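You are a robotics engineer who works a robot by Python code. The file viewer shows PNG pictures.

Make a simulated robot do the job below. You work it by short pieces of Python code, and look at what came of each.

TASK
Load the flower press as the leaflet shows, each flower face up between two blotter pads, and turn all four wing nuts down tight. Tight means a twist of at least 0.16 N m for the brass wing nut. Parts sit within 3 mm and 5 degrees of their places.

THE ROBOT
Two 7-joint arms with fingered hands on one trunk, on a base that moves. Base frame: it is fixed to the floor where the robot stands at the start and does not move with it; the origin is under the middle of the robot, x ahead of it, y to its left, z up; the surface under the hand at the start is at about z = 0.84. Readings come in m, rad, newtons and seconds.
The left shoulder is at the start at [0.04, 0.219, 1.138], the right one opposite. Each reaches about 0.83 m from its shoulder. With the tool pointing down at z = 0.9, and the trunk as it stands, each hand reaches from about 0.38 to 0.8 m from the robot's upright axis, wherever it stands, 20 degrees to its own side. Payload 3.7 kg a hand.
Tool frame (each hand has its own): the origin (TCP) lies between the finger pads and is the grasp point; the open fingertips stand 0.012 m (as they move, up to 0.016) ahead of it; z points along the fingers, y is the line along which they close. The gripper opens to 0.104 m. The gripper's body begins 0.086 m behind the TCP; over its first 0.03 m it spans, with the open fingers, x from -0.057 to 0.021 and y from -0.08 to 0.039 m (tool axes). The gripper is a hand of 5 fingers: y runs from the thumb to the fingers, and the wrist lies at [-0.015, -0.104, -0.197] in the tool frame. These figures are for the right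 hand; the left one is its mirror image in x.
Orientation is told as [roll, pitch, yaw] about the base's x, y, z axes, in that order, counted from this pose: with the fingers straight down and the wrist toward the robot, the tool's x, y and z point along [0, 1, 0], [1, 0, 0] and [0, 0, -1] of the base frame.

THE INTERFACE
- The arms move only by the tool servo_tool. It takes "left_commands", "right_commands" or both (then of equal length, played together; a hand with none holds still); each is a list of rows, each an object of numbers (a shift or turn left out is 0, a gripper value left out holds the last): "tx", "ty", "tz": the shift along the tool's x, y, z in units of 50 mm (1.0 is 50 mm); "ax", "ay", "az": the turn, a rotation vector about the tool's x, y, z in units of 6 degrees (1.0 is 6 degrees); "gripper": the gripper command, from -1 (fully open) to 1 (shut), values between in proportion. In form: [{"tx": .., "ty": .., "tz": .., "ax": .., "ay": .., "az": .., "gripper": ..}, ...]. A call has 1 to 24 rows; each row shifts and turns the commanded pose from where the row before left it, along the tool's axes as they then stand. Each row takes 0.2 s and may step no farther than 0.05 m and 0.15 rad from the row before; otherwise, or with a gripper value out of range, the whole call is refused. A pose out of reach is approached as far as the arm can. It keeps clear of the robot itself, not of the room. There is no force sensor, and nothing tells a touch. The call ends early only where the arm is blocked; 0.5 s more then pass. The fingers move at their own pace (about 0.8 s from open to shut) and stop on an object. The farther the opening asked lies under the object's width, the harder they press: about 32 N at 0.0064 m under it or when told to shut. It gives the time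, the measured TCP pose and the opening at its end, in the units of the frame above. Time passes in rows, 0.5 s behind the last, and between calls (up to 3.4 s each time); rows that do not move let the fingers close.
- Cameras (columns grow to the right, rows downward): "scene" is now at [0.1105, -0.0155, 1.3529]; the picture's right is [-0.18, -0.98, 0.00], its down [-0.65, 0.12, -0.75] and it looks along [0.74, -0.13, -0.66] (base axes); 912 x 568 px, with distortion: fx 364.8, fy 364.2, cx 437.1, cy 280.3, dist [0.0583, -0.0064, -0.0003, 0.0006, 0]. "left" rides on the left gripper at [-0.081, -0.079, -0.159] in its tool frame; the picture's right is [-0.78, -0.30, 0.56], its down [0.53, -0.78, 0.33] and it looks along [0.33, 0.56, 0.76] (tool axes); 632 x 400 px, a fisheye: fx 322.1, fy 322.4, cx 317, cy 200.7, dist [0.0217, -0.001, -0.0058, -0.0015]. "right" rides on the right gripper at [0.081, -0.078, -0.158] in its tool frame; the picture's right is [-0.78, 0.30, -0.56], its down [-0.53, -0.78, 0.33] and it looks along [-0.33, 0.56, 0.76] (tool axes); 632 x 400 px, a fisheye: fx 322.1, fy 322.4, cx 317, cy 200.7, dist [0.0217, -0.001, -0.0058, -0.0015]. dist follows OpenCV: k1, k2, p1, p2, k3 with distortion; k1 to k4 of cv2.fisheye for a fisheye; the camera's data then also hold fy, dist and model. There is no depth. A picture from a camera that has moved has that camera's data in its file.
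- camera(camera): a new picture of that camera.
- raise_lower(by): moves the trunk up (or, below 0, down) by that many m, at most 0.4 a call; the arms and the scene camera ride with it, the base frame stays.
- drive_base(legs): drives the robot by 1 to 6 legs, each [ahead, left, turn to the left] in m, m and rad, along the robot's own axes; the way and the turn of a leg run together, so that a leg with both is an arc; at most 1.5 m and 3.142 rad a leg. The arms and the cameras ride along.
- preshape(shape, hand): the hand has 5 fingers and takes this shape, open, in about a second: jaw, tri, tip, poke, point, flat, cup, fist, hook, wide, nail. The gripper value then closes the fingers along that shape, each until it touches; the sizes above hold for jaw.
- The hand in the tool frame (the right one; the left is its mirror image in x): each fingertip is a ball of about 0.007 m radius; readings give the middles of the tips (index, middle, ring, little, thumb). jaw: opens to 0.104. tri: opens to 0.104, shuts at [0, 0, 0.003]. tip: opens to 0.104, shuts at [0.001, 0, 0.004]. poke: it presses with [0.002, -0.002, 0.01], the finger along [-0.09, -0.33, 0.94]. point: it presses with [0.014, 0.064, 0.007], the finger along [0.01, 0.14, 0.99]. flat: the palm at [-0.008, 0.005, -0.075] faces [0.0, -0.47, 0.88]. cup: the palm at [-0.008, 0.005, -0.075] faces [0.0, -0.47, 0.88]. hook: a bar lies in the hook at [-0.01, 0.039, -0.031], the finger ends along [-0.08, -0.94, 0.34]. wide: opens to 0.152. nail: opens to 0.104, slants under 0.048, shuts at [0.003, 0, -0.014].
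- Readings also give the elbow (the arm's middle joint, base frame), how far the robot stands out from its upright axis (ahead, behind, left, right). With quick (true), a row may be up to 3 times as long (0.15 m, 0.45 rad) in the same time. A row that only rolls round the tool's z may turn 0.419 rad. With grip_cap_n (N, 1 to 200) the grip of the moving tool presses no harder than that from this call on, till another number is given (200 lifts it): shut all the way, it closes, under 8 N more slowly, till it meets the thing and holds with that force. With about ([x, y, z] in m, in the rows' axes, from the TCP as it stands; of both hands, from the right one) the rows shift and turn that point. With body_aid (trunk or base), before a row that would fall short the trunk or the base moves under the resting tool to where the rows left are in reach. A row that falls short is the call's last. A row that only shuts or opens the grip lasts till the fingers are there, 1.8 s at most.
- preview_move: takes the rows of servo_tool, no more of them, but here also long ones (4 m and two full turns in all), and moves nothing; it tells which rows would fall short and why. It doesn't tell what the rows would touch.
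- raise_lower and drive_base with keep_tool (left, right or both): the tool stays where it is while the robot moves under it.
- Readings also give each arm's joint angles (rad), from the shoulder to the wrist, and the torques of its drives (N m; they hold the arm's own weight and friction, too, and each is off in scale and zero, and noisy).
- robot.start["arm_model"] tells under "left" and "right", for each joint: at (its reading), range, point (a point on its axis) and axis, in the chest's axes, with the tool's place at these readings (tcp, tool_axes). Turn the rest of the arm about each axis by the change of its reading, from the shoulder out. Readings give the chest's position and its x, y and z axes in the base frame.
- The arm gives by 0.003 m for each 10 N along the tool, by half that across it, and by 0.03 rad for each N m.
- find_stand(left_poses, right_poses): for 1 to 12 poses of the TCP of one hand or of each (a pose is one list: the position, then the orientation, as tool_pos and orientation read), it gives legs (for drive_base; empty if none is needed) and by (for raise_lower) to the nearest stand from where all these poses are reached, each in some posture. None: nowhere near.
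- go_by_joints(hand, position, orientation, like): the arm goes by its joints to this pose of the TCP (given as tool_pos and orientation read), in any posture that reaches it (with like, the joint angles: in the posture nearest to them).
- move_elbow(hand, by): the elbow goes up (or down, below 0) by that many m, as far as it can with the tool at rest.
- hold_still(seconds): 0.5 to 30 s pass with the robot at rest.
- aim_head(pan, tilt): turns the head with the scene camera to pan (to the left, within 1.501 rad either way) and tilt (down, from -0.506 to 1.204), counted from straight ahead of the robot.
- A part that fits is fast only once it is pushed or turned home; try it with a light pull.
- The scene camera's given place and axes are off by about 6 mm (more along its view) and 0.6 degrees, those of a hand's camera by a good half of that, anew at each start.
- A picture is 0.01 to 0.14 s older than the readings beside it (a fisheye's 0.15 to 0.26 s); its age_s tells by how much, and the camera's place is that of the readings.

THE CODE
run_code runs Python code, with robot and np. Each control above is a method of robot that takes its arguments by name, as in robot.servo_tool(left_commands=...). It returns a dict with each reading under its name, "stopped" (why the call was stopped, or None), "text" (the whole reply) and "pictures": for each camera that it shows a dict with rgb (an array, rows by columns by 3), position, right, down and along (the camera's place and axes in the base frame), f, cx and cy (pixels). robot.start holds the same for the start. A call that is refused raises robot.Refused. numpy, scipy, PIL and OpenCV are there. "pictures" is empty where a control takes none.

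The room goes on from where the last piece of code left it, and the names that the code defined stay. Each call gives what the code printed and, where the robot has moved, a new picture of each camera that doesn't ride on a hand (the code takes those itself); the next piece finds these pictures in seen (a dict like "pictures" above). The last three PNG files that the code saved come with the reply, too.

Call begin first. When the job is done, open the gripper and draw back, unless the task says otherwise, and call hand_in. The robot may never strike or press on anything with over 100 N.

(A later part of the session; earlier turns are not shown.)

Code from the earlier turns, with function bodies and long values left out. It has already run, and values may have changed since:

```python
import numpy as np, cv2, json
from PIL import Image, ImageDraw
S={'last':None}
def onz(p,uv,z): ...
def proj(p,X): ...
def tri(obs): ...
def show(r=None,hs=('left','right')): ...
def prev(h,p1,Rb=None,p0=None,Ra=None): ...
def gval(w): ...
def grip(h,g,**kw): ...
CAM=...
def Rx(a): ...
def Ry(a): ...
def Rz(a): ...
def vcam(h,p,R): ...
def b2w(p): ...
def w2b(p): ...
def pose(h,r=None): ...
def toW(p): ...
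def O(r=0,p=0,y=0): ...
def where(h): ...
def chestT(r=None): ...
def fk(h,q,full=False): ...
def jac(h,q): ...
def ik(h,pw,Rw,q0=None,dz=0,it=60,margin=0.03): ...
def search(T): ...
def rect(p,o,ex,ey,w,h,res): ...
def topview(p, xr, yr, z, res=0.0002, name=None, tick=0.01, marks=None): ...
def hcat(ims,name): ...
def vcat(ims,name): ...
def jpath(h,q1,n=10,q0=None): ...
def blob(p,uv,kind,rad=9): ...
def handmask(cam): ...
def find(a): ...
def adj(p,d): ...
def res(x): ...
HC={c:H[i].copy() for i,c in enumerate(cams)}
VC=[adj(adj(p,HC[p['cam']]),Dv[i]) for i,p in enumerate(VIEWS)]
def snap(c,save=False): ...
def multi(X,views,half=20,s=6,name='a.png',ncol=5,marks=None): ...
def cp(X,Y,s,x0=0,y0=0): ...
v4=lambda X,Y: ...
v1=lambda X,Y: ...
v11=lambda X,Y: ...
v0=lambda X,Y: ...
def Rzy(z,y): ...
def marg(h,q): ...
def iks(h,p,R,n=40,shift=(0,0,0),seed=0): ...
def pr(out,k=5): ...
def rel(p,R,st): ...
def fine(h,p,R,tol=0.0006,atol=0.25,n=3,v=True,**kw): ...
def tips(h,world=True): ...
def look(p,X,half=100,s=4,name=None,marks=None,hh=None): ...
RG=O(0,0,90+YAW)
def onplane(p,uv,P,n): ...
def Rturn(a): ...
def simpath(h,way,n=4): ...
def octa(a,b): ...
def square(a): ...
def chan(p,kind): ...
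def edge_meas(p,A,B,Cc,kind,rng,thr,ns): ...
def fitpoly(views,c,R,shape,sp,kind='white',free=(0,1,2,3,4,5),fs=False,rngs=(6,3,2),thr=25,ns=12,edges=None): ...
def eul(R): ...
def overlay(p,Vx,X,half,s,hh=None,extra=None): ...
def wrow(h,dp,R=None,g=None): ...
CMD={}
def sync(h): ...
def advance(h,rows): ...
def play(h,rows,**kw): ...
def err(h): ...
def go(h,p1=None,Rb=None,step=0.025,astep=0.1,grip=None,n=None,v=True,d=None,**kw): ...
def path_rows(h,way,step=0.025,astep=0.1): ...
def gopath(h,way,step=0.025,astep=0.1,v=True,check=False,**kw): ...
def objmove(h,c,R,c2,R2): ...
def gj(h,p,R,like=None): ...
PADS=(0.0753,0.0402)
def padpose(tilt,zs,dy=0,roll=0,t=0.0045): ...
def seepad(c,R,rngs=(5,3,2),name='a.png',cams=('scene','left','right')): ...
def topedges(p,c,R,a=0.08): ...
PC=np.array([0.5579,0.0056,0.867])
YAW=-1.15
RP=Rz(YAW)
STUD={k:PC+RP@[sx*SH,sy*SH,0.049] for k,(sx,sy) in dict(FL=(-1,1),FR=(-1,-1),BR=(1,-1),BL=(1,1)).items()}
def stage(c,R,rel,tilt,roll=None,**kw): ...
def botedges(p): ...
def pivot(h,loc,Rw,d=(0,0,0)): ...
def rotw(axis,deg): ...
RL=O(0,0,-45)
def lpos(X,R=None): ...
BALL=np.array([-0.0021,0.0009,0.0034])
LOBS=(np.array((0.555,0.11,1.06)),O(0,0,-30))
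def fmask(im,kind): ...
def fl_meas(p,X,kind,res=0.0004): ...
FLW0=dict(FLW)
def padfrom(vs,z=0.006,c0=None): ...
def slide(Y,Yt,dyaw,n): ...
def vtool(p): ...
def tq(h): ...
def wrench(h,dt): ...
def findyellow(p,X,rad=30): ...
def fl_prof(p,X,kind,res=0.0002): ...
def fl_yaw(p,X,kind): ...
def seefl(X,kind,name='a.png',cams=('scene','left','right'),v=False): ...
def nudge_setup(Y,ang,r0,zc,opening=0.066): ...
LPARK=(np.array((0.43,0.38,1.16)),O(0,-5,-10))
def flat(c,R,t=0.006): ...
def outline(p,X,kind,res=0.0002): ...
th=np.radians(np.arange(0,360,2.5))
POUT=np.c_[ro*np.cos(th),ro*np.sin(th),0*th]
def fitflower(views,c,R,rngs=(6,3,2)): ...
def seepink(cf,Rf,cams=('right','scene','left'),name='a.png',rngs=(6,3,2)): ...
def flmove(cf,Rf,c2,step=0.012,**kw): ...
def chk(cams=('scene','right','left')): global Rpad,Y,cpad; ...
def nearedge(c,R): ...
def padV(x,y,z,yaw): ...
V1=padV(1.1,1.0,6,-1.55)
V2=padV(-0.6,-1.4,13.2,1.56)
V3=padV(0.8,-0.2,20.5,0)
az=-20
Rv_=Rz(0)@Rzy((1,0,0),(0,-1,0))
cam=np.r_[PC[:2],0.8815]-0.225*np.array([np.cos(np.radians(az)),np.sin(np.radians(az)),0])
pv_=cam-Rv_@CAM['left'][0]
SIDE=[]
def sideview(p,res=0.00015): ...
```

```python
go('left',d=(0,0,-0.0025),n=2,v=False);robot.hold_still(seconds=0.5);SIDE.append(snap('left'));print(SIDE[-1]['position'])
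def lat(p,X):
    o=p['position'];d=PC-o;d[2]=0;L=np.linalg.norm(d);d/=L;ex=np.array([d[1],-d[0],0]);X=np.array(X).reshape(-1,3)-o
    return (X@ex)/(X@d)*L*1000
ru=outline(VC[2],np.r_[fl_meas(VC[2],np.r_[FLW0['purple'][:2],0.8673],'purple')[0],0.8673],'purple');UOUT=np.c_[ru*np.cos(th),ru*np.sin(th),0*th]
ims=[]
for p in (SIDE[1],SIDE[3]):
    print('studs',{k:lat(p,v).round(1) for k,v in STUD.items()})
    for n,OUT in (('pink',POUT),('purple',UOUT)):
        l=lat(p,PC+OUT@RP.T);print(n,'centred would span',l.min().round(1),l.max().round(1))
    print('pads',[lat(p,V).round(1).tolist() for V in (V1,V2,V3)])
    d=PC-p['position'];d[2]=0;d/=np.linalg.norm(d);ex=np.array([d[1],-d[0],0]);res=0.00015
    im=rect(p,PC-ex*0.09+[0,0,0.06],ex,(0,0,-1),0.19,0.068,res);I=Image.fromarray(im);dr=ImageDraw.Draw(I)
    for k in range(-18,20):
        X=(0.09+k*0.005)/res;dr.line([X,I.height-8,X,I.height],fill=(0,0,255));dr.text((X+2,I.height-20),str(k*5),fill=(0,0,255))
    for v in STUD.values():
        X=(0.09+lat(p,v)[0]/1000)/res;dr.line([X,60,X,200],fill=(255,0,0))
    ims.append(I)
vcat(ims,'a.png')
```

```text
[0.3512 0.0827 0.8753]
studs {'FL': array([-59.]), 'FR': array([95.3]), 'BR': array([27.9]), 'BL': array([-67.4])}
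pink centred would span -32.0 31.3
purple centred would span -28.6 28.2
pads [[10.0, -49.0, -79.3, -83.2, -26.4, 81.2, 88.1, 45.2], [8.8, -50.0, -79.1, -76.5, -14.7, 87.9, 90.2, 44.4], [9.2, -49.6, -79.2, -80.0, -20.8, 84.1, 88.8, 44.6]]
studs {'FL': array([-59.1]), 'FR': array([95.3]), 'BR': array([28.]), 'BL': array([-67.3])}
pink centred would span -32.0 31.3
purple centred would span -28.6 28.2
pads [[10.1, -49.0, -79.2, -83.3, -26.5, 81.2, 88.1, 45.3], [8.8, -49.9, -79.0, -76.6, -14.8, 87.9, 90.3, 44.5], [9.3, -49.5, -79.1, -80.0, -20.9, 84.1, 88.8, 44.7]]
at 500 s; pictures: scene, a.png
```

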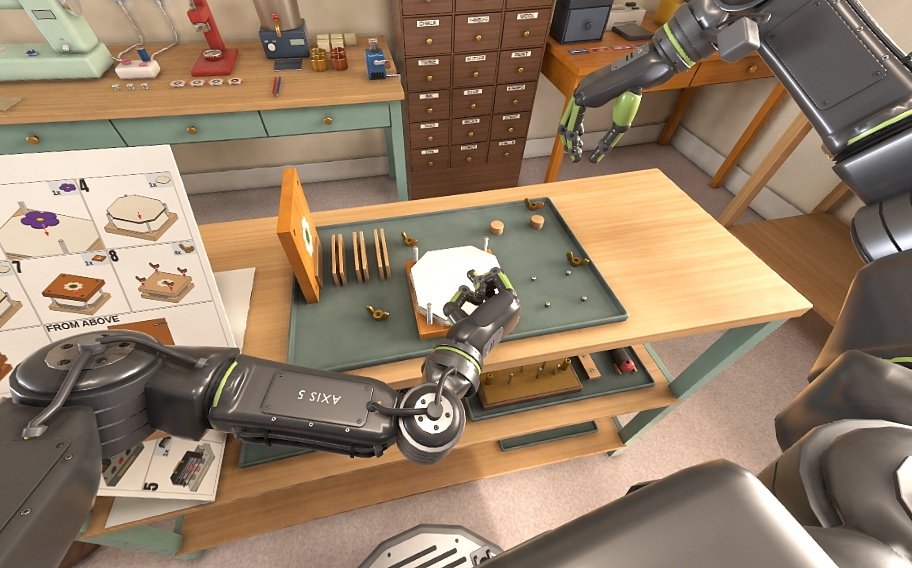

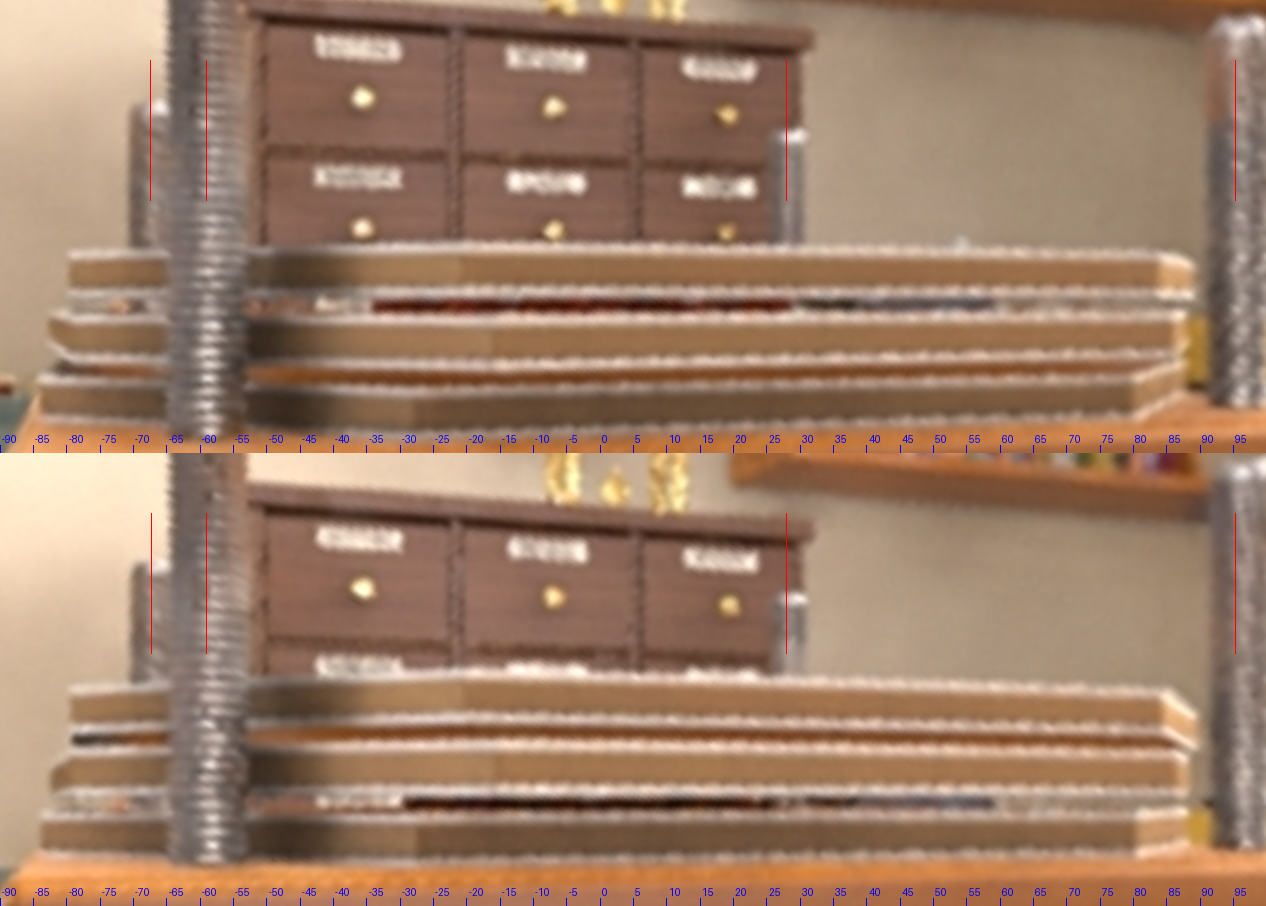

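```python
LSIDE=(CMD['left'][0].copy(),CMD['left'][1].copy())
gopath('left',[(LSIDE[0]+[0,0,0.04],Rv_),(LSIDE[0]+[0,0.05,0.13],Rv_),(LOBS[0]+[-0.03,0.08,0.03],LOBS[1])],check=True)
for az in (25,32):
  for yaw in (-20,-30):
    Rr=Rz(az+yaw)@Rzy((1,0,0),(0,1,0))
    cam=np.r_[PC[:2],0.881]-0.23*np.array([np.cos(np.radians(az)),np.sin(np.radians(az)),0])
    pr2=cam-Rr@CAM['right'][0]
    q,e,P=ik('right',pr2,Rr,it=150);c_=vcam('right',pr2,Rr)
    print(az,yaw,cam,pr2,q.round(2),round(e,4),'elbow',P[3].round(2),'wrist',P[5].round(3))
    way=[(pr2+[0.05,-0.06,0.12],Rr),(pr2,Rr)]
    print(robot.preview_move(right_commands=path_rows('right',way,0.04,0.14))['text'].split('\n')[0][:330])
```

```text
left cmd [0.525 0.19  1.09 ] err [ 2.6 -1.3  0.8] [ 0.1  0.2 -0.3] open 0.0
25 -20 [ 0.3494 -0.0916  0.881 ] [ 0.5    -0.0001  0.962 ] [ 1.7   1.44 -2.52  2.48 -1.27 -0.76  0.73] 0.0003 elbow [ 0.24 -0.37  1.12] wrist [ 0.313 -0.122  0.977]
every row is in reach
25 -30 [ 0.3494 -0.0916  0.881 ] [ 0.5136 -0.0277  0.962 ] [ 1.37  1.45 -2.19  2.48 -1.12 -0.88  0.59] 0.0045 elbow [ 0.24 -0.37  1.11] wrist [ 0.311 -0.116  0.973]
right hand would fall short: row 14, 15, 16 (row 14: joint 4 at its end (1 is at the shoulder); short by 0.023 m and 0.0 rad; another posture of the arm reaches the last pose; with body_aid the robot looks for a place from which the rows are in reach)
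32 -20 [ 0.3628 -0.1163  0.881 ] [ 0.5012 -0.0071  0.962 ] [ 1.8   1.56 -2.53  2.41  1.53  0.53 -2.06] 0.0001 elbow [ 0.2  -0.38  1.12] wrist [ 0.33  -0.15   0.977]
every row is in reach
32 -30 [ 0.3628 -0.1163  0.881 ] [ 0.518  -0.0328  0.962 ] [ 1.77  1.55 -2.53  2.43 -1.32 -0.67  0.82] 0.0002 elbow [ 0.21 -0.37  1.12] wrist [ 0.324 -0.144  0.977]
every row is in reach
at 506 s; pictures: scene
```

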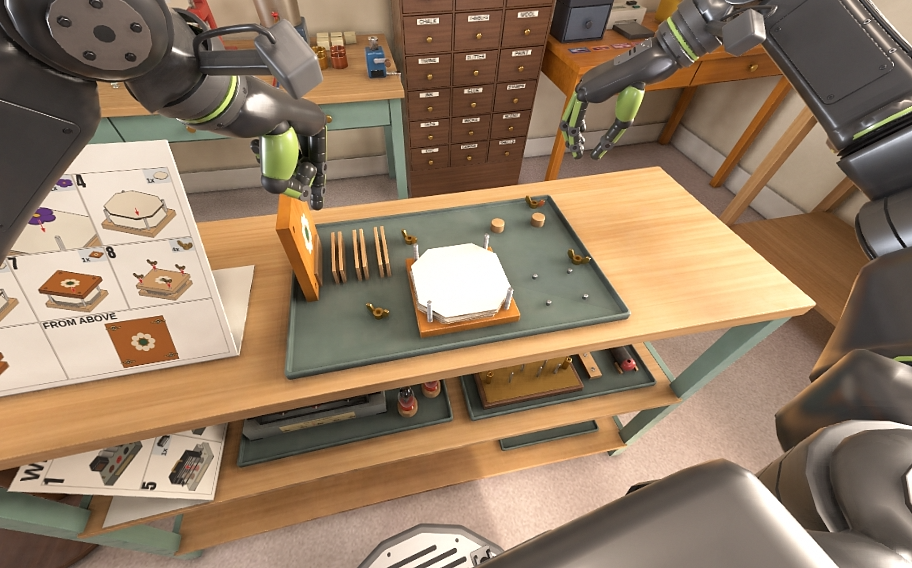

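```python
az=27;Rr=Rz(az-20)@Rzy((1,0,0),(0,1,0))
cam=np.r_[PC[:2],0.8815]-0.225*np.array([np.cos(np.radians(az)),np.sin(np.radians(az)),0])
pr2=cam-Rr@(CAM['right'][0]+CAM['right'][1]@HC['right'][:3])
RSIDE=(pr2.copy(),Rr.copy())
gopath('right',[(pr2+[0.05,-0.06,0.12],Rr),(pr2+[0,0,0.03],Rr),(pr2,Rr)],check=True);where('right')
def gapviews(h,zs=(0.8815,0.8745)):
    out=[]
    for z in zs:
        robot.hold_still(seconds=0.5);p=snap(h)
        go(h,d=(0,0,z-p['position'][2]),n=2,v=False);robot.hold_still(seconds=0.5);out.append(snap(h));print(out[-1]['position'])
    return out
def gapshow(ps_,name='a.png',V=None):
    ims=[]
    for p in ps_:
        d=PC-p['position'];d[2]=0;d/=np.linalg.norm(d);ex=np.array([d[1],-d[0],0]);res=0.00016
        im=rect(p,PC-ex*0.1+[0,0,0.042],ex,(0,0,-1),0.2,0.05,res);I=Image.fromarray(im);dr=ImageDraw.Draw(I)
        for k in range(-19,20):
            X=(0.1+k*0.005)/res;dr.line([X,I.height-8,X,I.height],fill=(0,0,255));dr.text((X+2,I.height-20),str(k*5),fill=(0,0,255))
        for v in STUD.values():
            X=(0.1+lat(p,v)[0]/1000)/res;dr.line([X,10,X,90],fill=(255,0,0))
        ims.append(I)
    print('studs',{k:lat(p,v).round(1) for k,v in STUD.items()})
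    for n,OUT in (('pink',POUT),('purple',UOUT)):
        l=lat(p,PC+OUT@RP.T);print(n,'centred would span',l.min().round(1),l.max().round(1))
    vcat(ims,name)
GR=gapviews('right');gapshow(GR);print('pads',[lat(GR[0],V).round(1).tolist() for V in (V1,V2,V3)])
```

```text
Traceback (most recent call last):
  File "code106", line 6, in <module>
    gopath('right',[(pr2+[0.05,-0.06,0.12],Rr),(pr2+[0,0,0.03],Rr),(pr2,Rr)],check=True);where('right')
    ~~~~~~^^^^^^^^^^^^^^^^^^^^^^^^^^^^^^^^^^^^^^^^^^^^^^^^^^^^^^^^^^^^^^^^^^^^^^^^^^^^^^
RuntimeError: right hand would fall short: row 5 (row 5: joint 3, 4 at its end (1 is at the shoulder); short by 0.021 m and 0.0 rad; another posture of the arm reaches the last pose; with body_aid the robot looks for a place from which the rows are in reach)
right fingertips at the last pose, as now bent (base frame): [[0.616, -0.002, 0.958], [0.616, -0.001, 0.975], [0.612, -0.001, 0.992], [0.601, 0.003, 1.007]
at 506 s; pictures: scene
```

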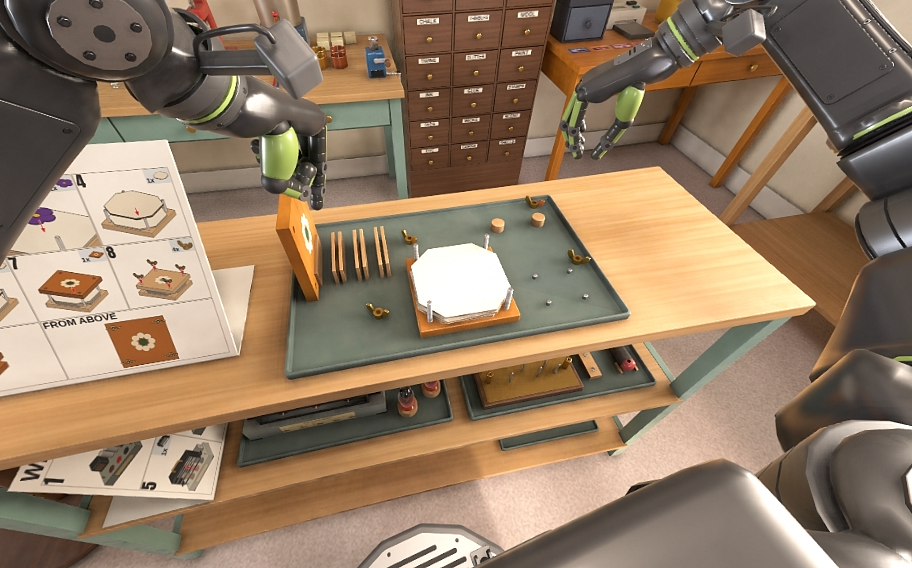

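```python
def gapviews(h,zs=(0.8815,0.8745)):
    out=[]
    for z in zs:
        robot.hold_still(seconds=0.5);p=snap(h)
        go(h,d=(0,0,z-p['position'][2]),n=2,v=False);robot.hold_still(seconds=0.5);out.append(snap(h));print(out[-1]['position'])
    return out
def gapshow(ps_,name='a.png',V=None):
    ims=[]
    for p in ps_:
        d=PC-p['position'];d[2]=0;d/=np.linalg.norm(d);ex=np.array([d[1],-d[0],0]);res=0.00016
        im=rect(p,PC-ex*0.1+[0,0,0.042],ex,(0,0,-1),0.2,0.05,res);I=Image.fromarray(im);dr=ImageDraw.Draw(I)
        for k in range(-19,20):
            X=(0.1+k*0.005)/res;dr.line([X,I.height-8,X,I.height],fill=(0,0,255));dr.text((X+2,I.height-20),str(k*5),fill=(0,0,255))
        for v in STUD.values():
            X=(0.1+lat(p,v)[0]/1000)/res;dr.line([X,10,X,90],fill=(255,0,0))
        ims.append(I)
    print('studs',{k:lat(p,v).round(1) for k,v in STUD.items()})
    for n,OUT in (('pink',POUT),('purple',UOUT)):
        l=lat(p,PC+OUT@RP.T);print(n,'centred would span',l.min().round(1),l.max().round(1))
    vcat(ims,name)
az=28;Rr=Rz(az-20)@Rzy((1,0,0),(0,1,0))
cam=np.r_[PC[:2],0.8815]-0.215*np.array([np.cos(np.radians(az)),np.sin(np.radians(az)),0])
pr2=cam-Rr@(CAM['right'][0]+CAM['right'][1]@HC['right'][:3]);print(cam,pr2)
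RSIDE=(pr2.copy(),Rr.copy())
way=[(pr2+[0.08,-0.08,0.11],Rr),(pr2+[0.02,-0.01,0.025],Rr),(pr2,Rr)]
simpath('right',way,8)
gopath('right',way,check=True);where('right')
GR=gapviews('right');gapshow(GR);print('pads',[lat(GR[0],V).round(1).tolist() for V in (V1,V2,V3)])
```

```text
[ 0.3681 -0.0953  0.8815] [0.5135 0.0007 0.9634]
[ 0.5935 -0.0793  1.0734] z [0.99 0.14 0.  ] [ 2.47  1.76 -2.54  2.22  2.74 -0.12 -2.9 ] err 0.0002 elbow [ 0.17 -0.38  1.08] wrist [ 0.41 -0.21  1.09]
[ 0.5335 -0.0093  0.9884] z [0.99 0.14 0.  ] [ 1.93  1.51 -2.54  2.41  1.84  0.52 -2.23] err 0.0000 elbow [ 0.22 -0.37  1.13] wrist [ 0.35 -0.14  1.  ]
[0.5135 0.0007 0.9634] z [0.99 0.14 0.  ] [ 1.78  1.45 -2.54  2.43  1.8   0.67 -2.28] err 0.0001 elbow [ 0.24 -0.37  1.13] wrist [ 0.33 -0.13  0.98]
right cmd [0.5135 0.0007 0.9634] err [ 1.3  1.1 -0.1] [ 0.3  0.3 -0.3] open 0.0077
right [0.5148 0.0018 0.9633] [-89.7  -0.3  97.7] open 0.0077 q [-0.436, 0.677, 0.14, 2.436, 1.279, -0.379, -2.096]
[ 0.3675 -0.094   0.8821]
[ 0.3667 -0.0929  0.8755]
studs {'FL': array([-94.9]), 'FR': array([41.]), 'BR': array([75.2]), 'BL': array([-18.])}
pink centred would span -32.3 30.9
purple centred would span -29.3 28.4
pads [[59.3, 2.1, -33.4, -83.4, -91.0, -6.0, 66.0, 85.3], [58.0, -0.3, -36.0, -85.0, -89.6, 3.7, 73.8, 85.9], [58.8, 1.1, -34.4, -83.8, -89.8, -0.7, 70.1, 85.7]]
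at 516 s; pictures: scene, a.png
```

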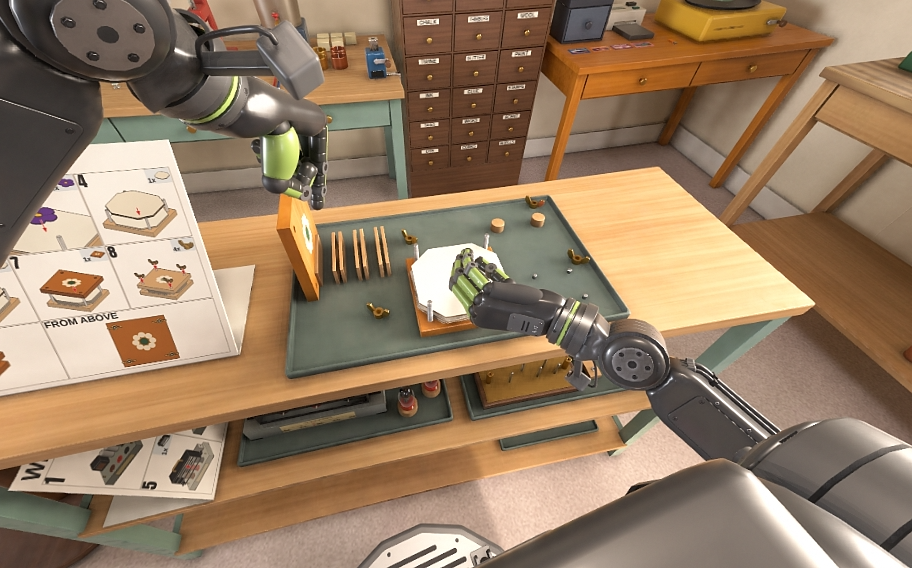

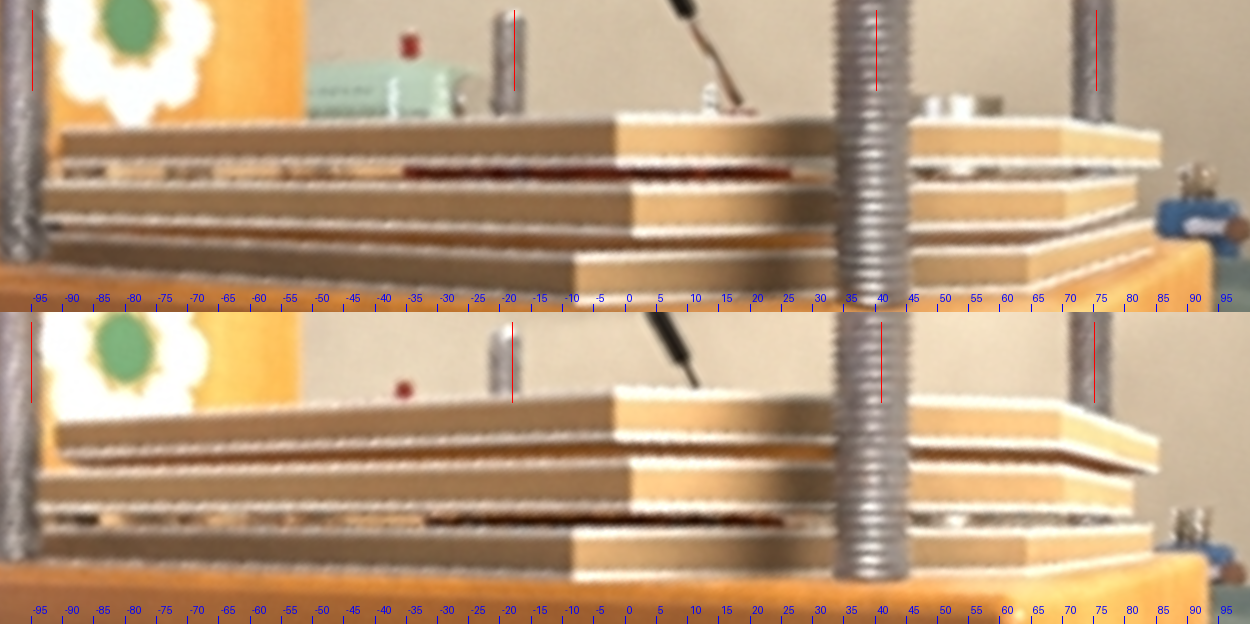

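```python
way=[(pr2+[0.02,-0.01,0.03],Rr),(pr2+[0.08,-0.08,0.11],Rr),((0.62,-0.16,1.05),O(0,0,60))]
gopath('right',way,check=True);where('right');print(b2w(S['last']['right_elbow']))
gopath('right',[((0.61,-0.11,0.97),O(0,0,75))],check=True);where('right')
X=np.array([0.562,0.094,0.880])
gopath('left',[(lpos(X)+[-0.01,0.01,0.16],RL),(lpos(X)+[0,0,0.06],RL),(lpos(X)+[0,0,0.01],RL),(lpos(X),RL)],step=0.015,check=True);print(tips('left')[0])
def chk3(cams=('scene','right')):
    robot.hold_still(seconds=0.5);S['vs']=[reg(snap(k)) for k in cams]
    c,R=padfrom(S['vs'],0.0208,c0=S.get('c3'));S['c3']=c;return RP.T@(c-PC)*1000
r0=chk3()
```

```text
right cmd [ 0.62 -0.16  1.05] err [ 1.3  1.5 -0.7] [ 0.   0.5 -0.4] open 0.0077
right [ 0.6213 -0.1585  1.0493] [ 0.4  0.2 59.6] open 0.0077 q [1.152, 1.026, -0.489, 1.421, 1.611, -1.71, -0.585]
[ 0.3459 -0.3052  1.0803]
right cmd [ 0.61 -0.11  0.97] err [-3.2  0.5 -1.8] [-0.1  0.6 -0.5] open 0.0077
right [ 0.6068 -0.1095  0.9682] [ 0.5  0.2 74.5] open 0.0077 q [0.958, 0.972, -0.503, 1.501, 1.656, -1.623, -0.78]
left cmd [0.5628 0.0961 0.8834] err [ 2.6 -0.3  2.2] [-0.   0.2  0.2] open 0.0
[0.5646 0.0937 0.8822]
pad [ 1.4 -0.7 19.5] -0.27 ([87, 79], 0.18)
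at 527 s; pictures: scene
```

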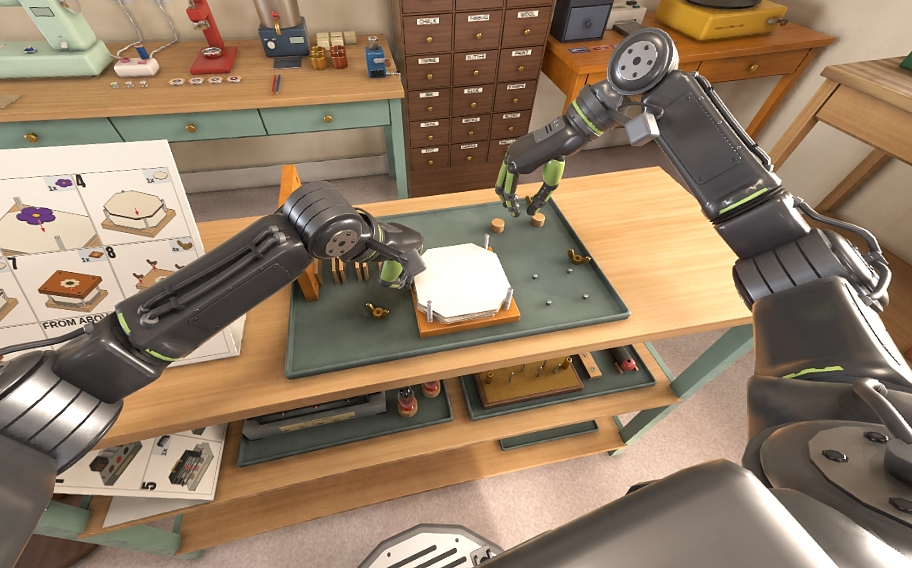

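```python
p1,R1=pivot('left',BALL,Rx(-16),(-0.002,0,-0.0016));go('left',p1,R1,astep=0.06);print(tips('left')[0])
r0=chk3()
for i in range(14):
    go('left',d=(0,-0.001 if i<3 else -0.0006,0),n=1,v=False)
    r1=chk3();print('    ',tips('left')[0])
    if r1[1]<r0[1]-1.9: break
```

```text
left cmd [0.5608 0.097  0.8811] err [ 0.  -0.5 -0.1] [-0.2  0.1  0.1] open 0.0
[0.56   0.0935 0.8783]
pad [ 1.4 -0.5 19.5] -0.05 ([96, 89], 0.17)
pad [ 1.4 -0.7 19.5] -0.22 ([96, 86], 0.17)
     [0.56   0.0932 0.8782]
pad [ 1.4 -0.6 19.6] -0.16 ([96, 86], 0.18)
     [0.5601 0.0931 0.8782]
pad [ 1.4 -0.6 19.7] -0.19 ([96, 81], 0.19)
     [0.5605 0.0922 0.879 ]
pad [ 1.4 -0.6 19.6] -0.13 ([95, 84], 0.17)
     [0.5611 0.0908 0.8773]
pad [ 1.4 -0.6 19.5] -0.2 ([96, 88], 0.18)
     [0.5609 0.0895 0.8787]
pad [ 1.3 -2.2 19.5] -0.23 ([95, 80], 0.17)
     [0.5621 0.0887 0.8793]
pad [ 1.3 -2.6 20. ] -0.1 ([95, 76], 0.18)
     [0.5608 0.0888 0.8772]
at 536 s; pictures: scene
```

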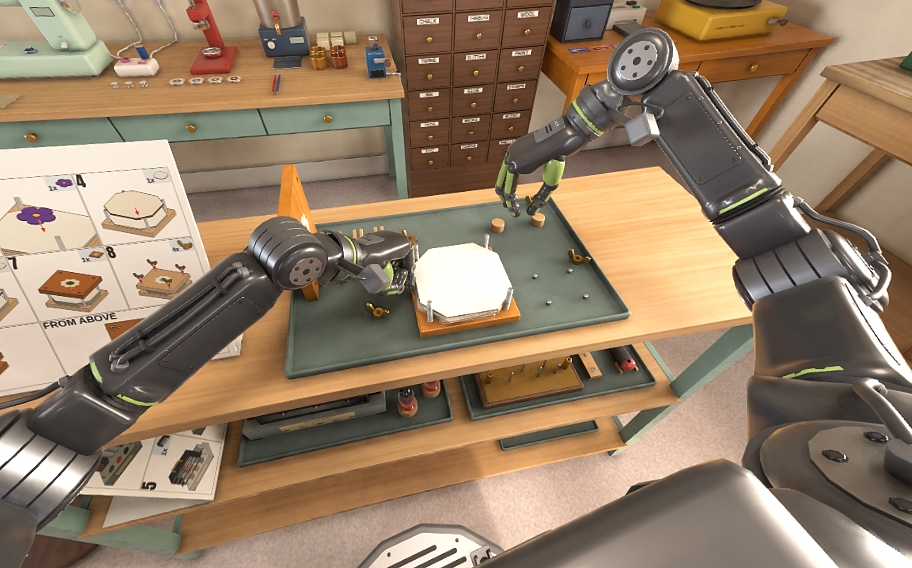

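```python
RS=O(0,0,90+YAW)@Rx(-22)
play('right',[{'gripper':gval(0.03)},{},{}])
T=tips('right',False);print(T.ravel(),((T-T[4])@RS.T).round(4).tolist())
X=np.array([0.557,-0.0855,0.887])
gopath('right',[(X-RS@T[4]+[0,-0.01,0.07],RS),(X-RS@T[4]+[0,0,0.012],RS),(X-RS@T[4],RS)],step=0.012,check=True);print(tips('right')[[4,0,1]].ravel())
r0=chk3()
look(S['vs'][0],X+[0,0.07,0],80,5,'a.png',hh=60)
```

```text
[ 0.0064  0.0216  0.0039 -0.0108  0.0223  0.0034 -0.0282  0.0227 -0.0002 -0.0423  0.0238 -0.0116 -0.0007 -0.0238  0.0028] [[-0.0062, 0.0426, 0.016], [0.011, 0.0428, 0.0167], [0.0283, 0.0414, 0.0202], [0.0424, 0.0379, 0.0312], [0.0, 0.0, 0.0]]
right cmd [ 0.5567 -0.0645  0.8985] err [ 0.7  1.8 -0.8] [ 0.1  0.3 -0.2] open 0.0275
[ 0.5576 -0.0837  0.8862  0.5516 -0.0411  0.9022  0.5688 -0.041   0.9029]
pad [ 0.6 -2.8 20.4] 0.22 ([86, 52], 0.39)
at 541 s; pictures: scene, a.png
```

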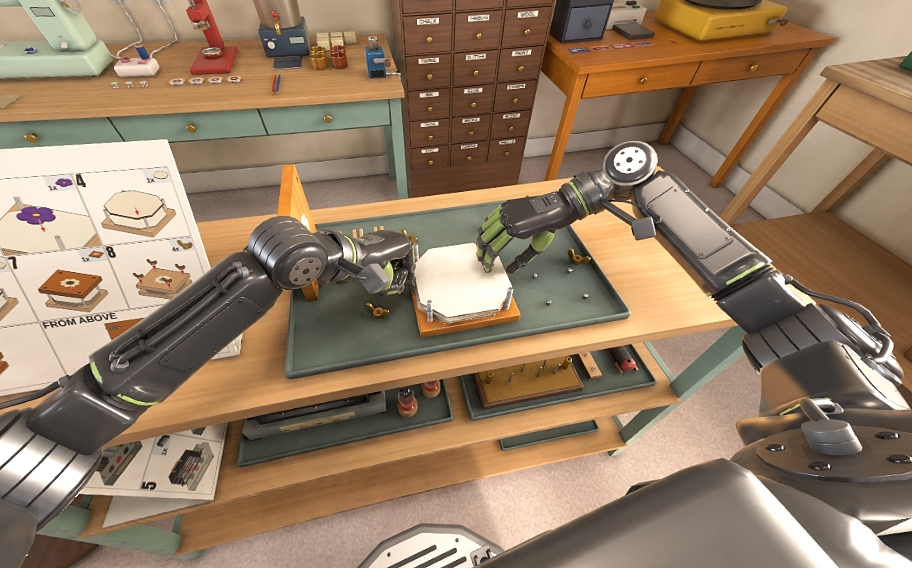

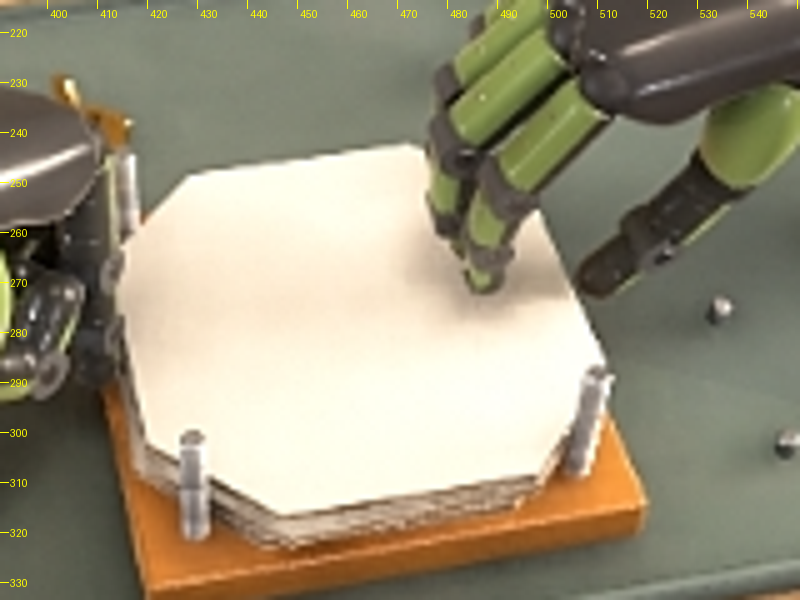

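```python
def chk3s():
    robot.hold_still(seconds=0.5);p=reg(snap('scene'))
    c,R,_,info=fitpoly([p],S['c3']*[1,1,0]+[0,0,PC[2]+0.0205],RP,octa,PADS,rngs=(3,2),free=(0,1,5));S['c3']=c
    r=RP.T@(c-PC)*1000;print(r.round(1),eul(RP.T@R)[2],info,end=' ');return r
r0=chk3s()
for i in range(14):
    go('right',d=(0,0.001 if i<2 else 0.0005,0),n=1,v=False)
    r1=chk3s();print('    ',tips('right')[4])
    if r1[1]>r0[1]+1.0: break
```

```text
[ 0.3 -2.8 20.5] -0.02 ([86], 0.29) [ 0.3 -2.8 20.5] -0.03 ([85], 0.28)      [ 0.558  -0.0833  0.8874]
[ 0.2 -2.9 20.5] -0.02 ([84], 0.27)      [ 0.5578 -0.0832  0.8861]
[ 0.3 -2.8 20.5] -0.07 ([83], 0.3)      [ 0.5581 -0.0828  0.8859]
[ 0.3 -2.8 20.5] -0.05 ([83], 0.28)      [ 0.5577 -0.0818  0.887 ]
[ 0.4 -1.8 20.5] -0.37 ([79], 0.31)      [ 0.5556 -0.0798  0.8874]
[ 0.4 -1.7 20.5] -0.29 ([81], 0.3)      [ 0.556  -0.0794  0.8872]
at 547 s; pictures: scene
```

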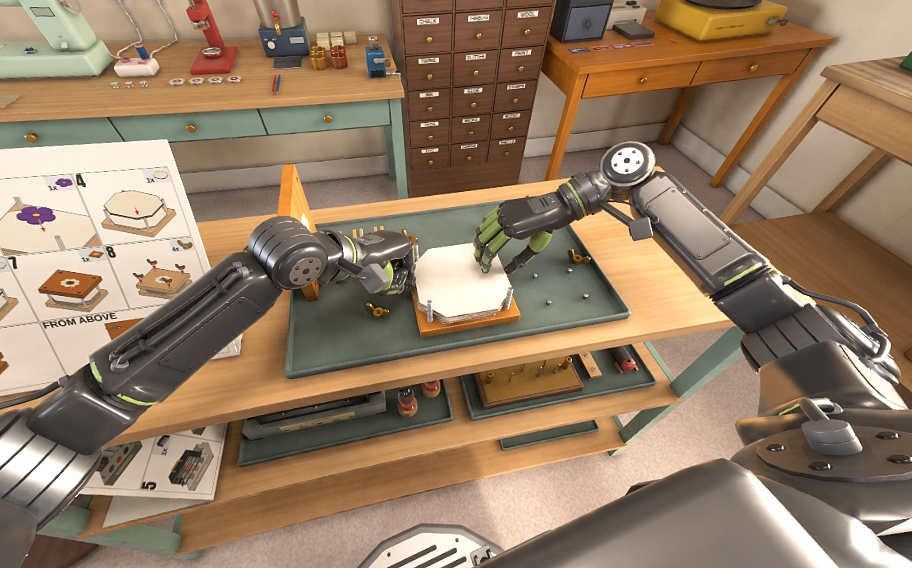

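```python
go('right',d=(0,-0.008,0.003),n=2,v=False);go('left',d=(0,0.006,0.002),n=2,v=False)
go('right',d=(0.02,-0.02,0.08),v=False);gopath('right',[((0.62,-0.16,1.05),O(0,0,60))],check=True)
go('left',d=(-0.005,0,0.13),step=0.02,v=False);go('left',LOBS[0]+[0,0.02,0.01],LOBS[1])
S['c3']=None;chk3(('scene','left','right'))
gopath('left',[(LSIDE[0]+[0,0.03,0.13],LSIDE[1]),(LSIDE[0]+[0,0,0.04],LSIDE[1]),(LSIDE[0]+[0,0,0.007],LSIDE[1])],check=True)
GL=gapviews('left');gapshow(GL,'a.png')
gopath('left',[(LSIDE[0]+[0,0,0.04],LSIDE[1]),(LSIDE[0]+[0,0.05,0.13],LSIDE[1]),(LOBS[0]+[-0.03,0.08,0.03],LOBS[1])],check=True)
way=[(pr2+[0.08,-0.08,0.11],Rr),(pr2+[0.02,-0.01,0.025],Rr),(pr2,Rr)]
gopath('right',way,check=True)
GR=gapviews('right');gapshow(GR,'b.png')
```

```text
right cmd [ 0.62 -0.16  1.05] err [ 2.2  1.4 -1.4] [ 0.2  0.4 -0.4] open 0.0275
left cmd [0.555 0.13  1.07 ] err [-1.8  0.3  0.2] [-0.2  0.2  0.2] open 0.0
pad [ 0.8 -1.8 19.9] -0.03 ([96, 93, 77], 0.23)
left cmd [0.5055 0.0036 0.959 ] err [ 0.9  0.  -1. ] [-0.2  0.2  0.3] open 0.0
[0.3526 0.0828 0.8801]
[0.3519 0.0829 0.8734]
studs {'FL': array([-58.9]), 'FR': array([95.3]), 'BR': array([27.8]), 'BL': array([-67.4])}
pink centred would span -32.0 31.3
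purple centred would span -28.6 28.2
left cmd [0.525 0.19  1.09 ] err [ 1.9 -0.2 -0.4] [0.  0.2 0.1] open 0.0
right cmd [0.5135 0.0007 0.9634] err [ 0.3  0.5 -0.4] [ 0.2  0.3 -0.5] open 0.0275
[ 0.3668 -0.0931  0.8823]
[ 0.3665 -0.0923  0.8755]
studs {'FL': array([-95.]), 'FR': array([41.4]), 'BR': array([75.]), 'BL': array([-18.2])}
pink centred would span -32.3 31.0
purple centred would span -29.3 28.5
at 581 s; pictures: scene, a.png, b.png
```

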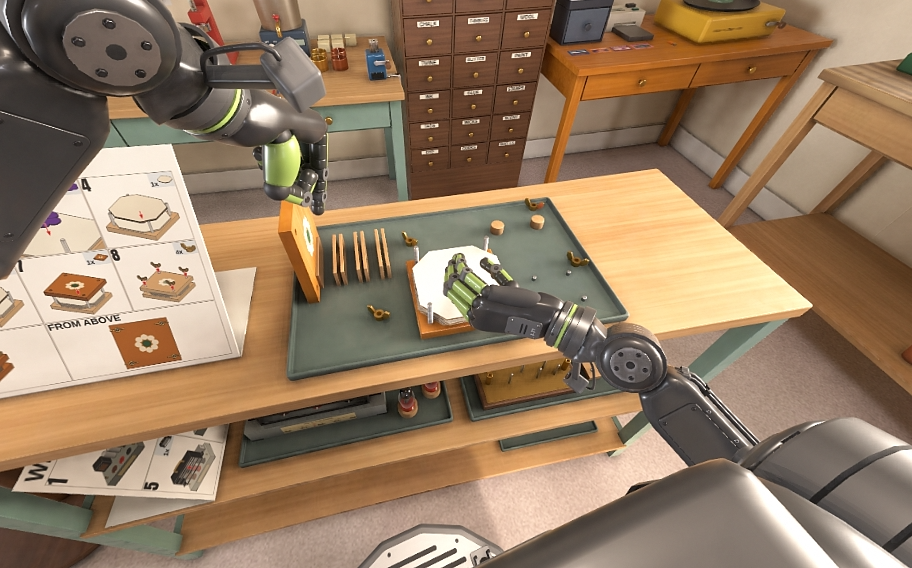

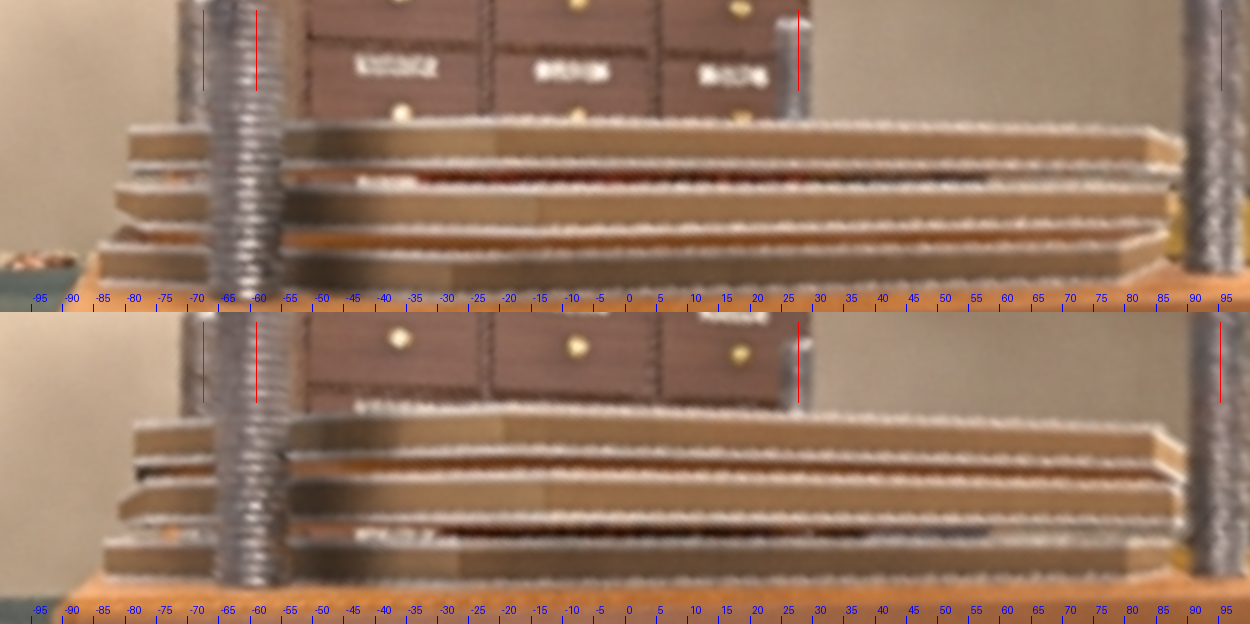

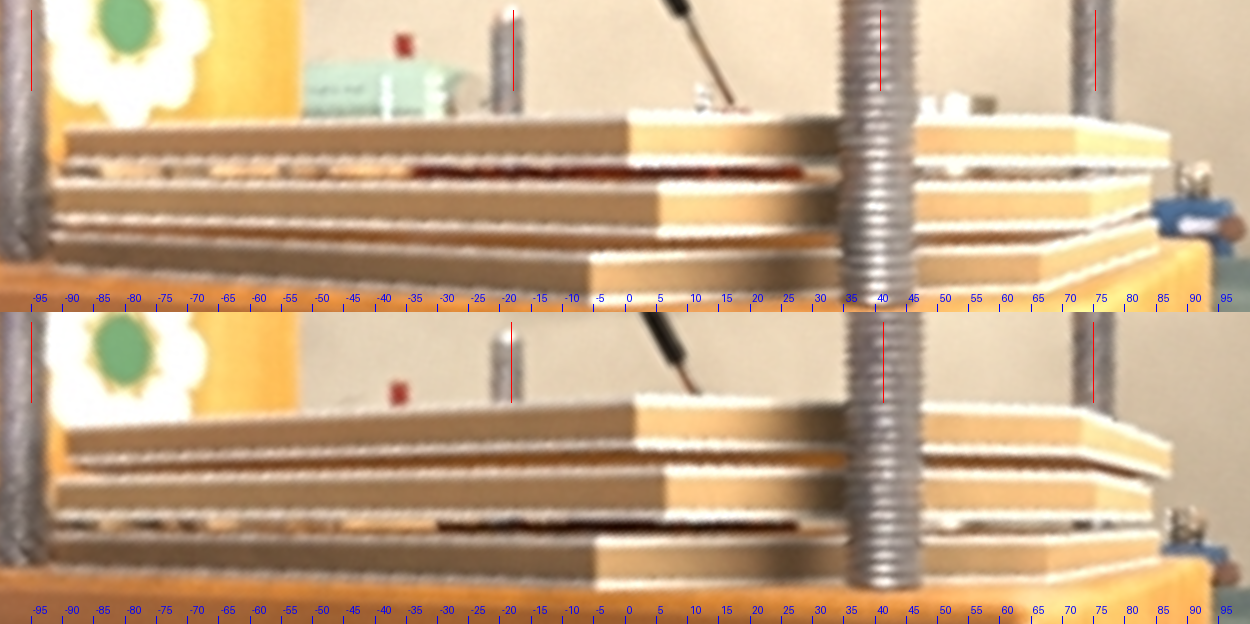

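```python
gopath('right',[(pr2+[0.02,-0.01,0.03],Rr),(pr2+[0.08,-0.08,0.11],Rr),((0.62,-0.16,1.05),O(0,0,60))],check=True)
gopath('left',[LPARK],step=0.04)
RV=Rx(35)@O(0,0,70)
gopath('right',[((0.64,0.05,1.06),O(0,0,80)),((0.69,0.15,1.0),RV)],check=True);where('right')
robot.hold_still(seconds=0.5);pv1=snap('right');ps=reg(snap('scene'))
Image.fromarray(rect(pv1,(0.58,0.2395,1.025),(1,-0.02,0),(0,0,-1),0.19,0.185,0.00022)).save('a.png')
look(ps,(0.66,0.247,0.94),60,6,'b.png',hh=80)
```

```text
right cmd [ 0.62 -0.16  1.05] err [-1.3  3.2 -0.9] [ 0.2  0.3 -0.5] open 0.0275
left cmd [0.43 0.38 1.16] err [-0.8 -1.1 -4.8] [-0.2  0.2  0.1] open 0.0
right cmd [0.69 0.15 1.  ] err [ 2.   2.6 -1. ] [-0.   0.4 -0.3] open 0.0275
right [0.692  0.1526 0.999 ] [ 13.9 -32.4  65.5] open 0.0275 q [0.979, 0.386, -0.417, 1.215, 1.597, -1.23, -0.674]
at 592 s; pictures: scene, a.png, b.png
```

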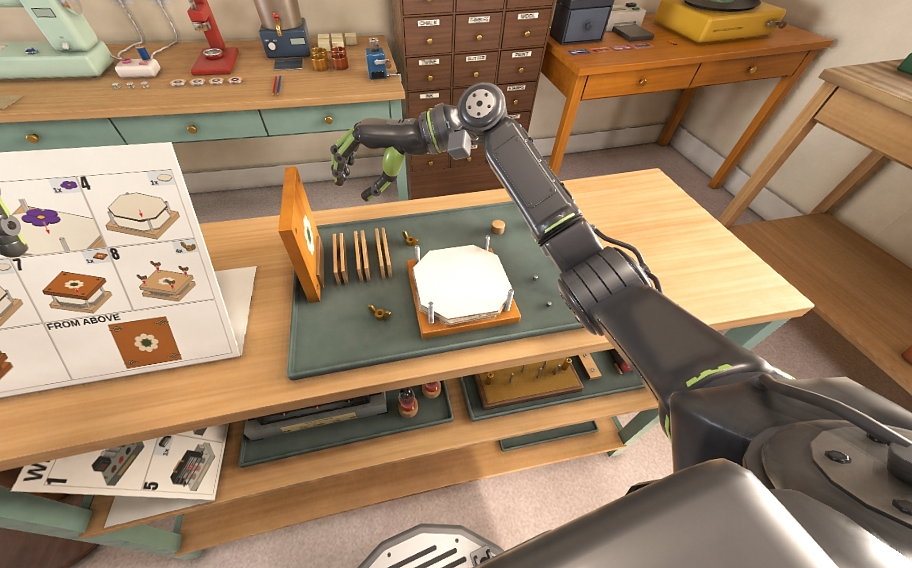

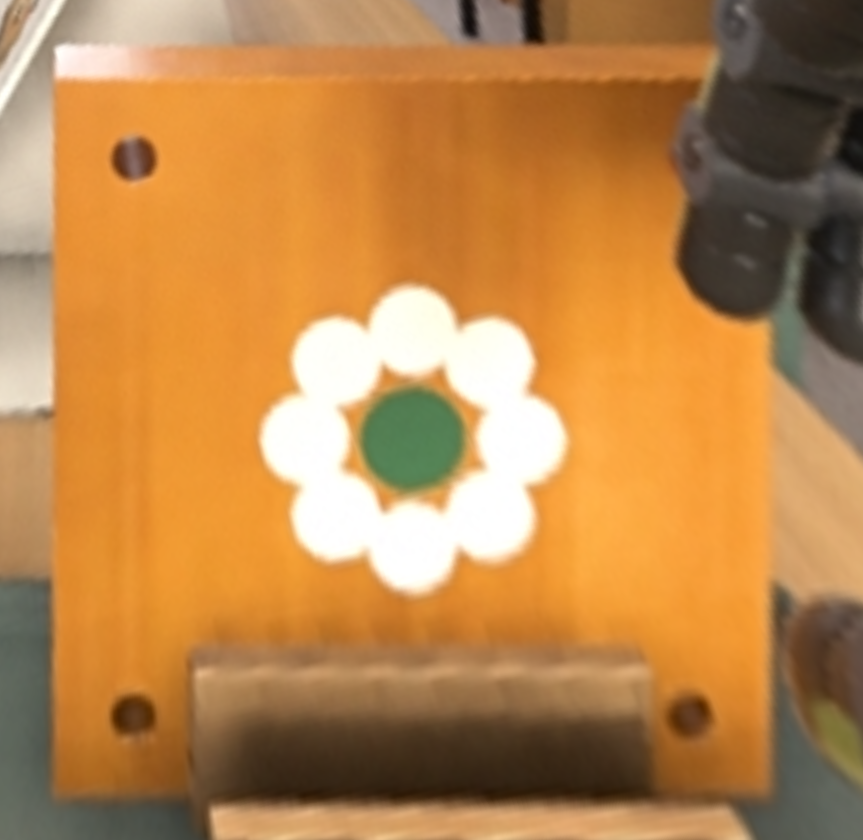

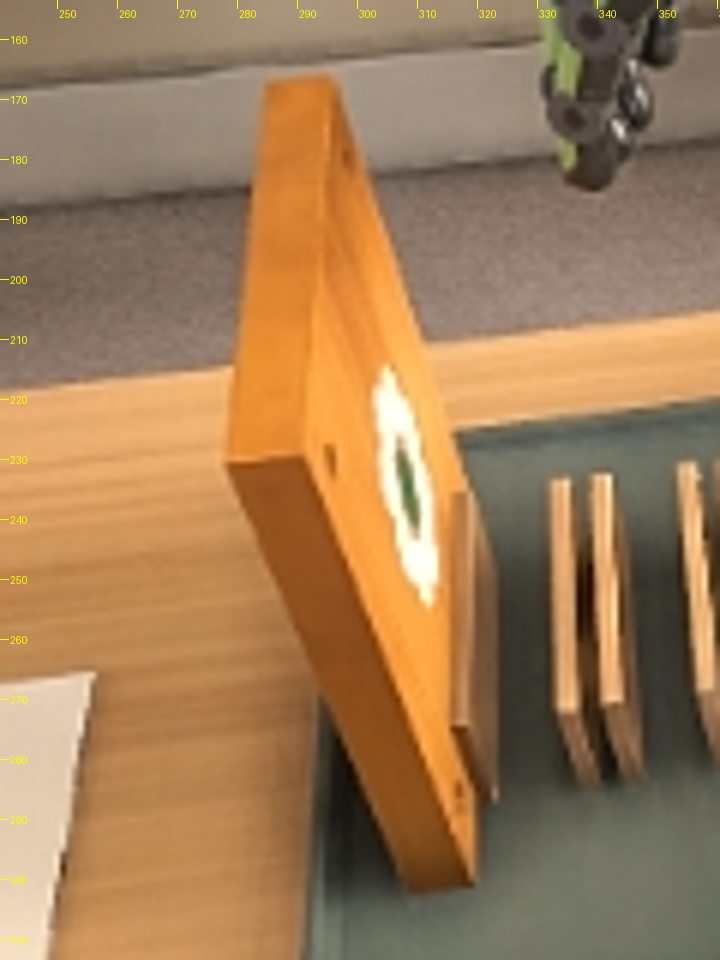

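```python
u=proj(ps,(0.66,0.247,0.94));x0,y0=int(u[0]-60),int(u[1]-80)
def rp(X,Y): return proj(pv1,np.array([0.58,0.2395,1.025])+X*0.00022*np.array([1,-0.02,0])+Y*0.00022*np.array([0,0,-1]))
print('near right',tri([(ps,cp(305,456,6,x0,y0)),(pv1,rp(55,80))]))
print('near left',tri([(ps,cp(227,461,6,x0,y0)),(pv1,rp(56,46))]))
print('bottom',tri([(ps,cp(475,885,6,x0,y0)),(pv1,rp(54,798))]))
print('motif',tri([(ps,cp(406,487,6,x0,y0)),(pv1,rp(413,439))]))
print(onz(ps,[cp(335,75,6,x0,y0),cp(266,79,6,x0,y0)],1.009))
G=np.array([0.665,0.2465,1.002])
gopath('right',[((0.67,0.15,1.07),RG,gval(0.04)),(G+[0,0,0.07],RG),(G+[0,0,0.03],RG)],check=True,grip_cap_n=200)
robot.hold_still(seconds=0.5)
ps=reg(snap('scene'));pr_=snap('right');print(tips('right').round(4));where('right')
hcat([look(ps,(0.66,0.247,1.01),50,6,marks=tips('right')),look(pr_,G,75,4)],'a.png')
```

```text
near right (array([0.5921, 0.2411, 1.0064]), [array([-0.1, -0.1]), array([-0.1,  0.2])])
near left (array([0.5926, 0.2575, 1.0072]), [array([-0., -0.]), array([0., 0.])])
bottom (array([0.5919, 0.2404, 0.8482]), [array([0., 0.]), array([ 0., -0.])])
motif (array([0.6716, 0.2393, 0.9273]), [array([0.1, 0.1]), array([ 0.2, -0.2])])
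[[0.7468 0.2368 1.009 ]
 [0.7482 0.2545 1.009 ]]
right cmd [0.665  0.2465 1.032 ] err [ 3.9  2.6 -1.2] [ 0.1  0.4 -0.4] open 0.0367
[[0.6636 0.2764 1.0264]
 [0.6809 0.276  1.0267]
 [0.6989 0.2751 1.03  ]
 [0.7121 0.2761 1.0419]
 [0.668  0.2215 1.0281]]
right [0.6689 0.2491 1.0308] [ 0.4 -0.1 88.4] open 0.0367 q [1.466, 0.044, -0.798, 0.791, 1.379, -1.545, -0.754]
at 596 s; pictures: scene, a.png
```

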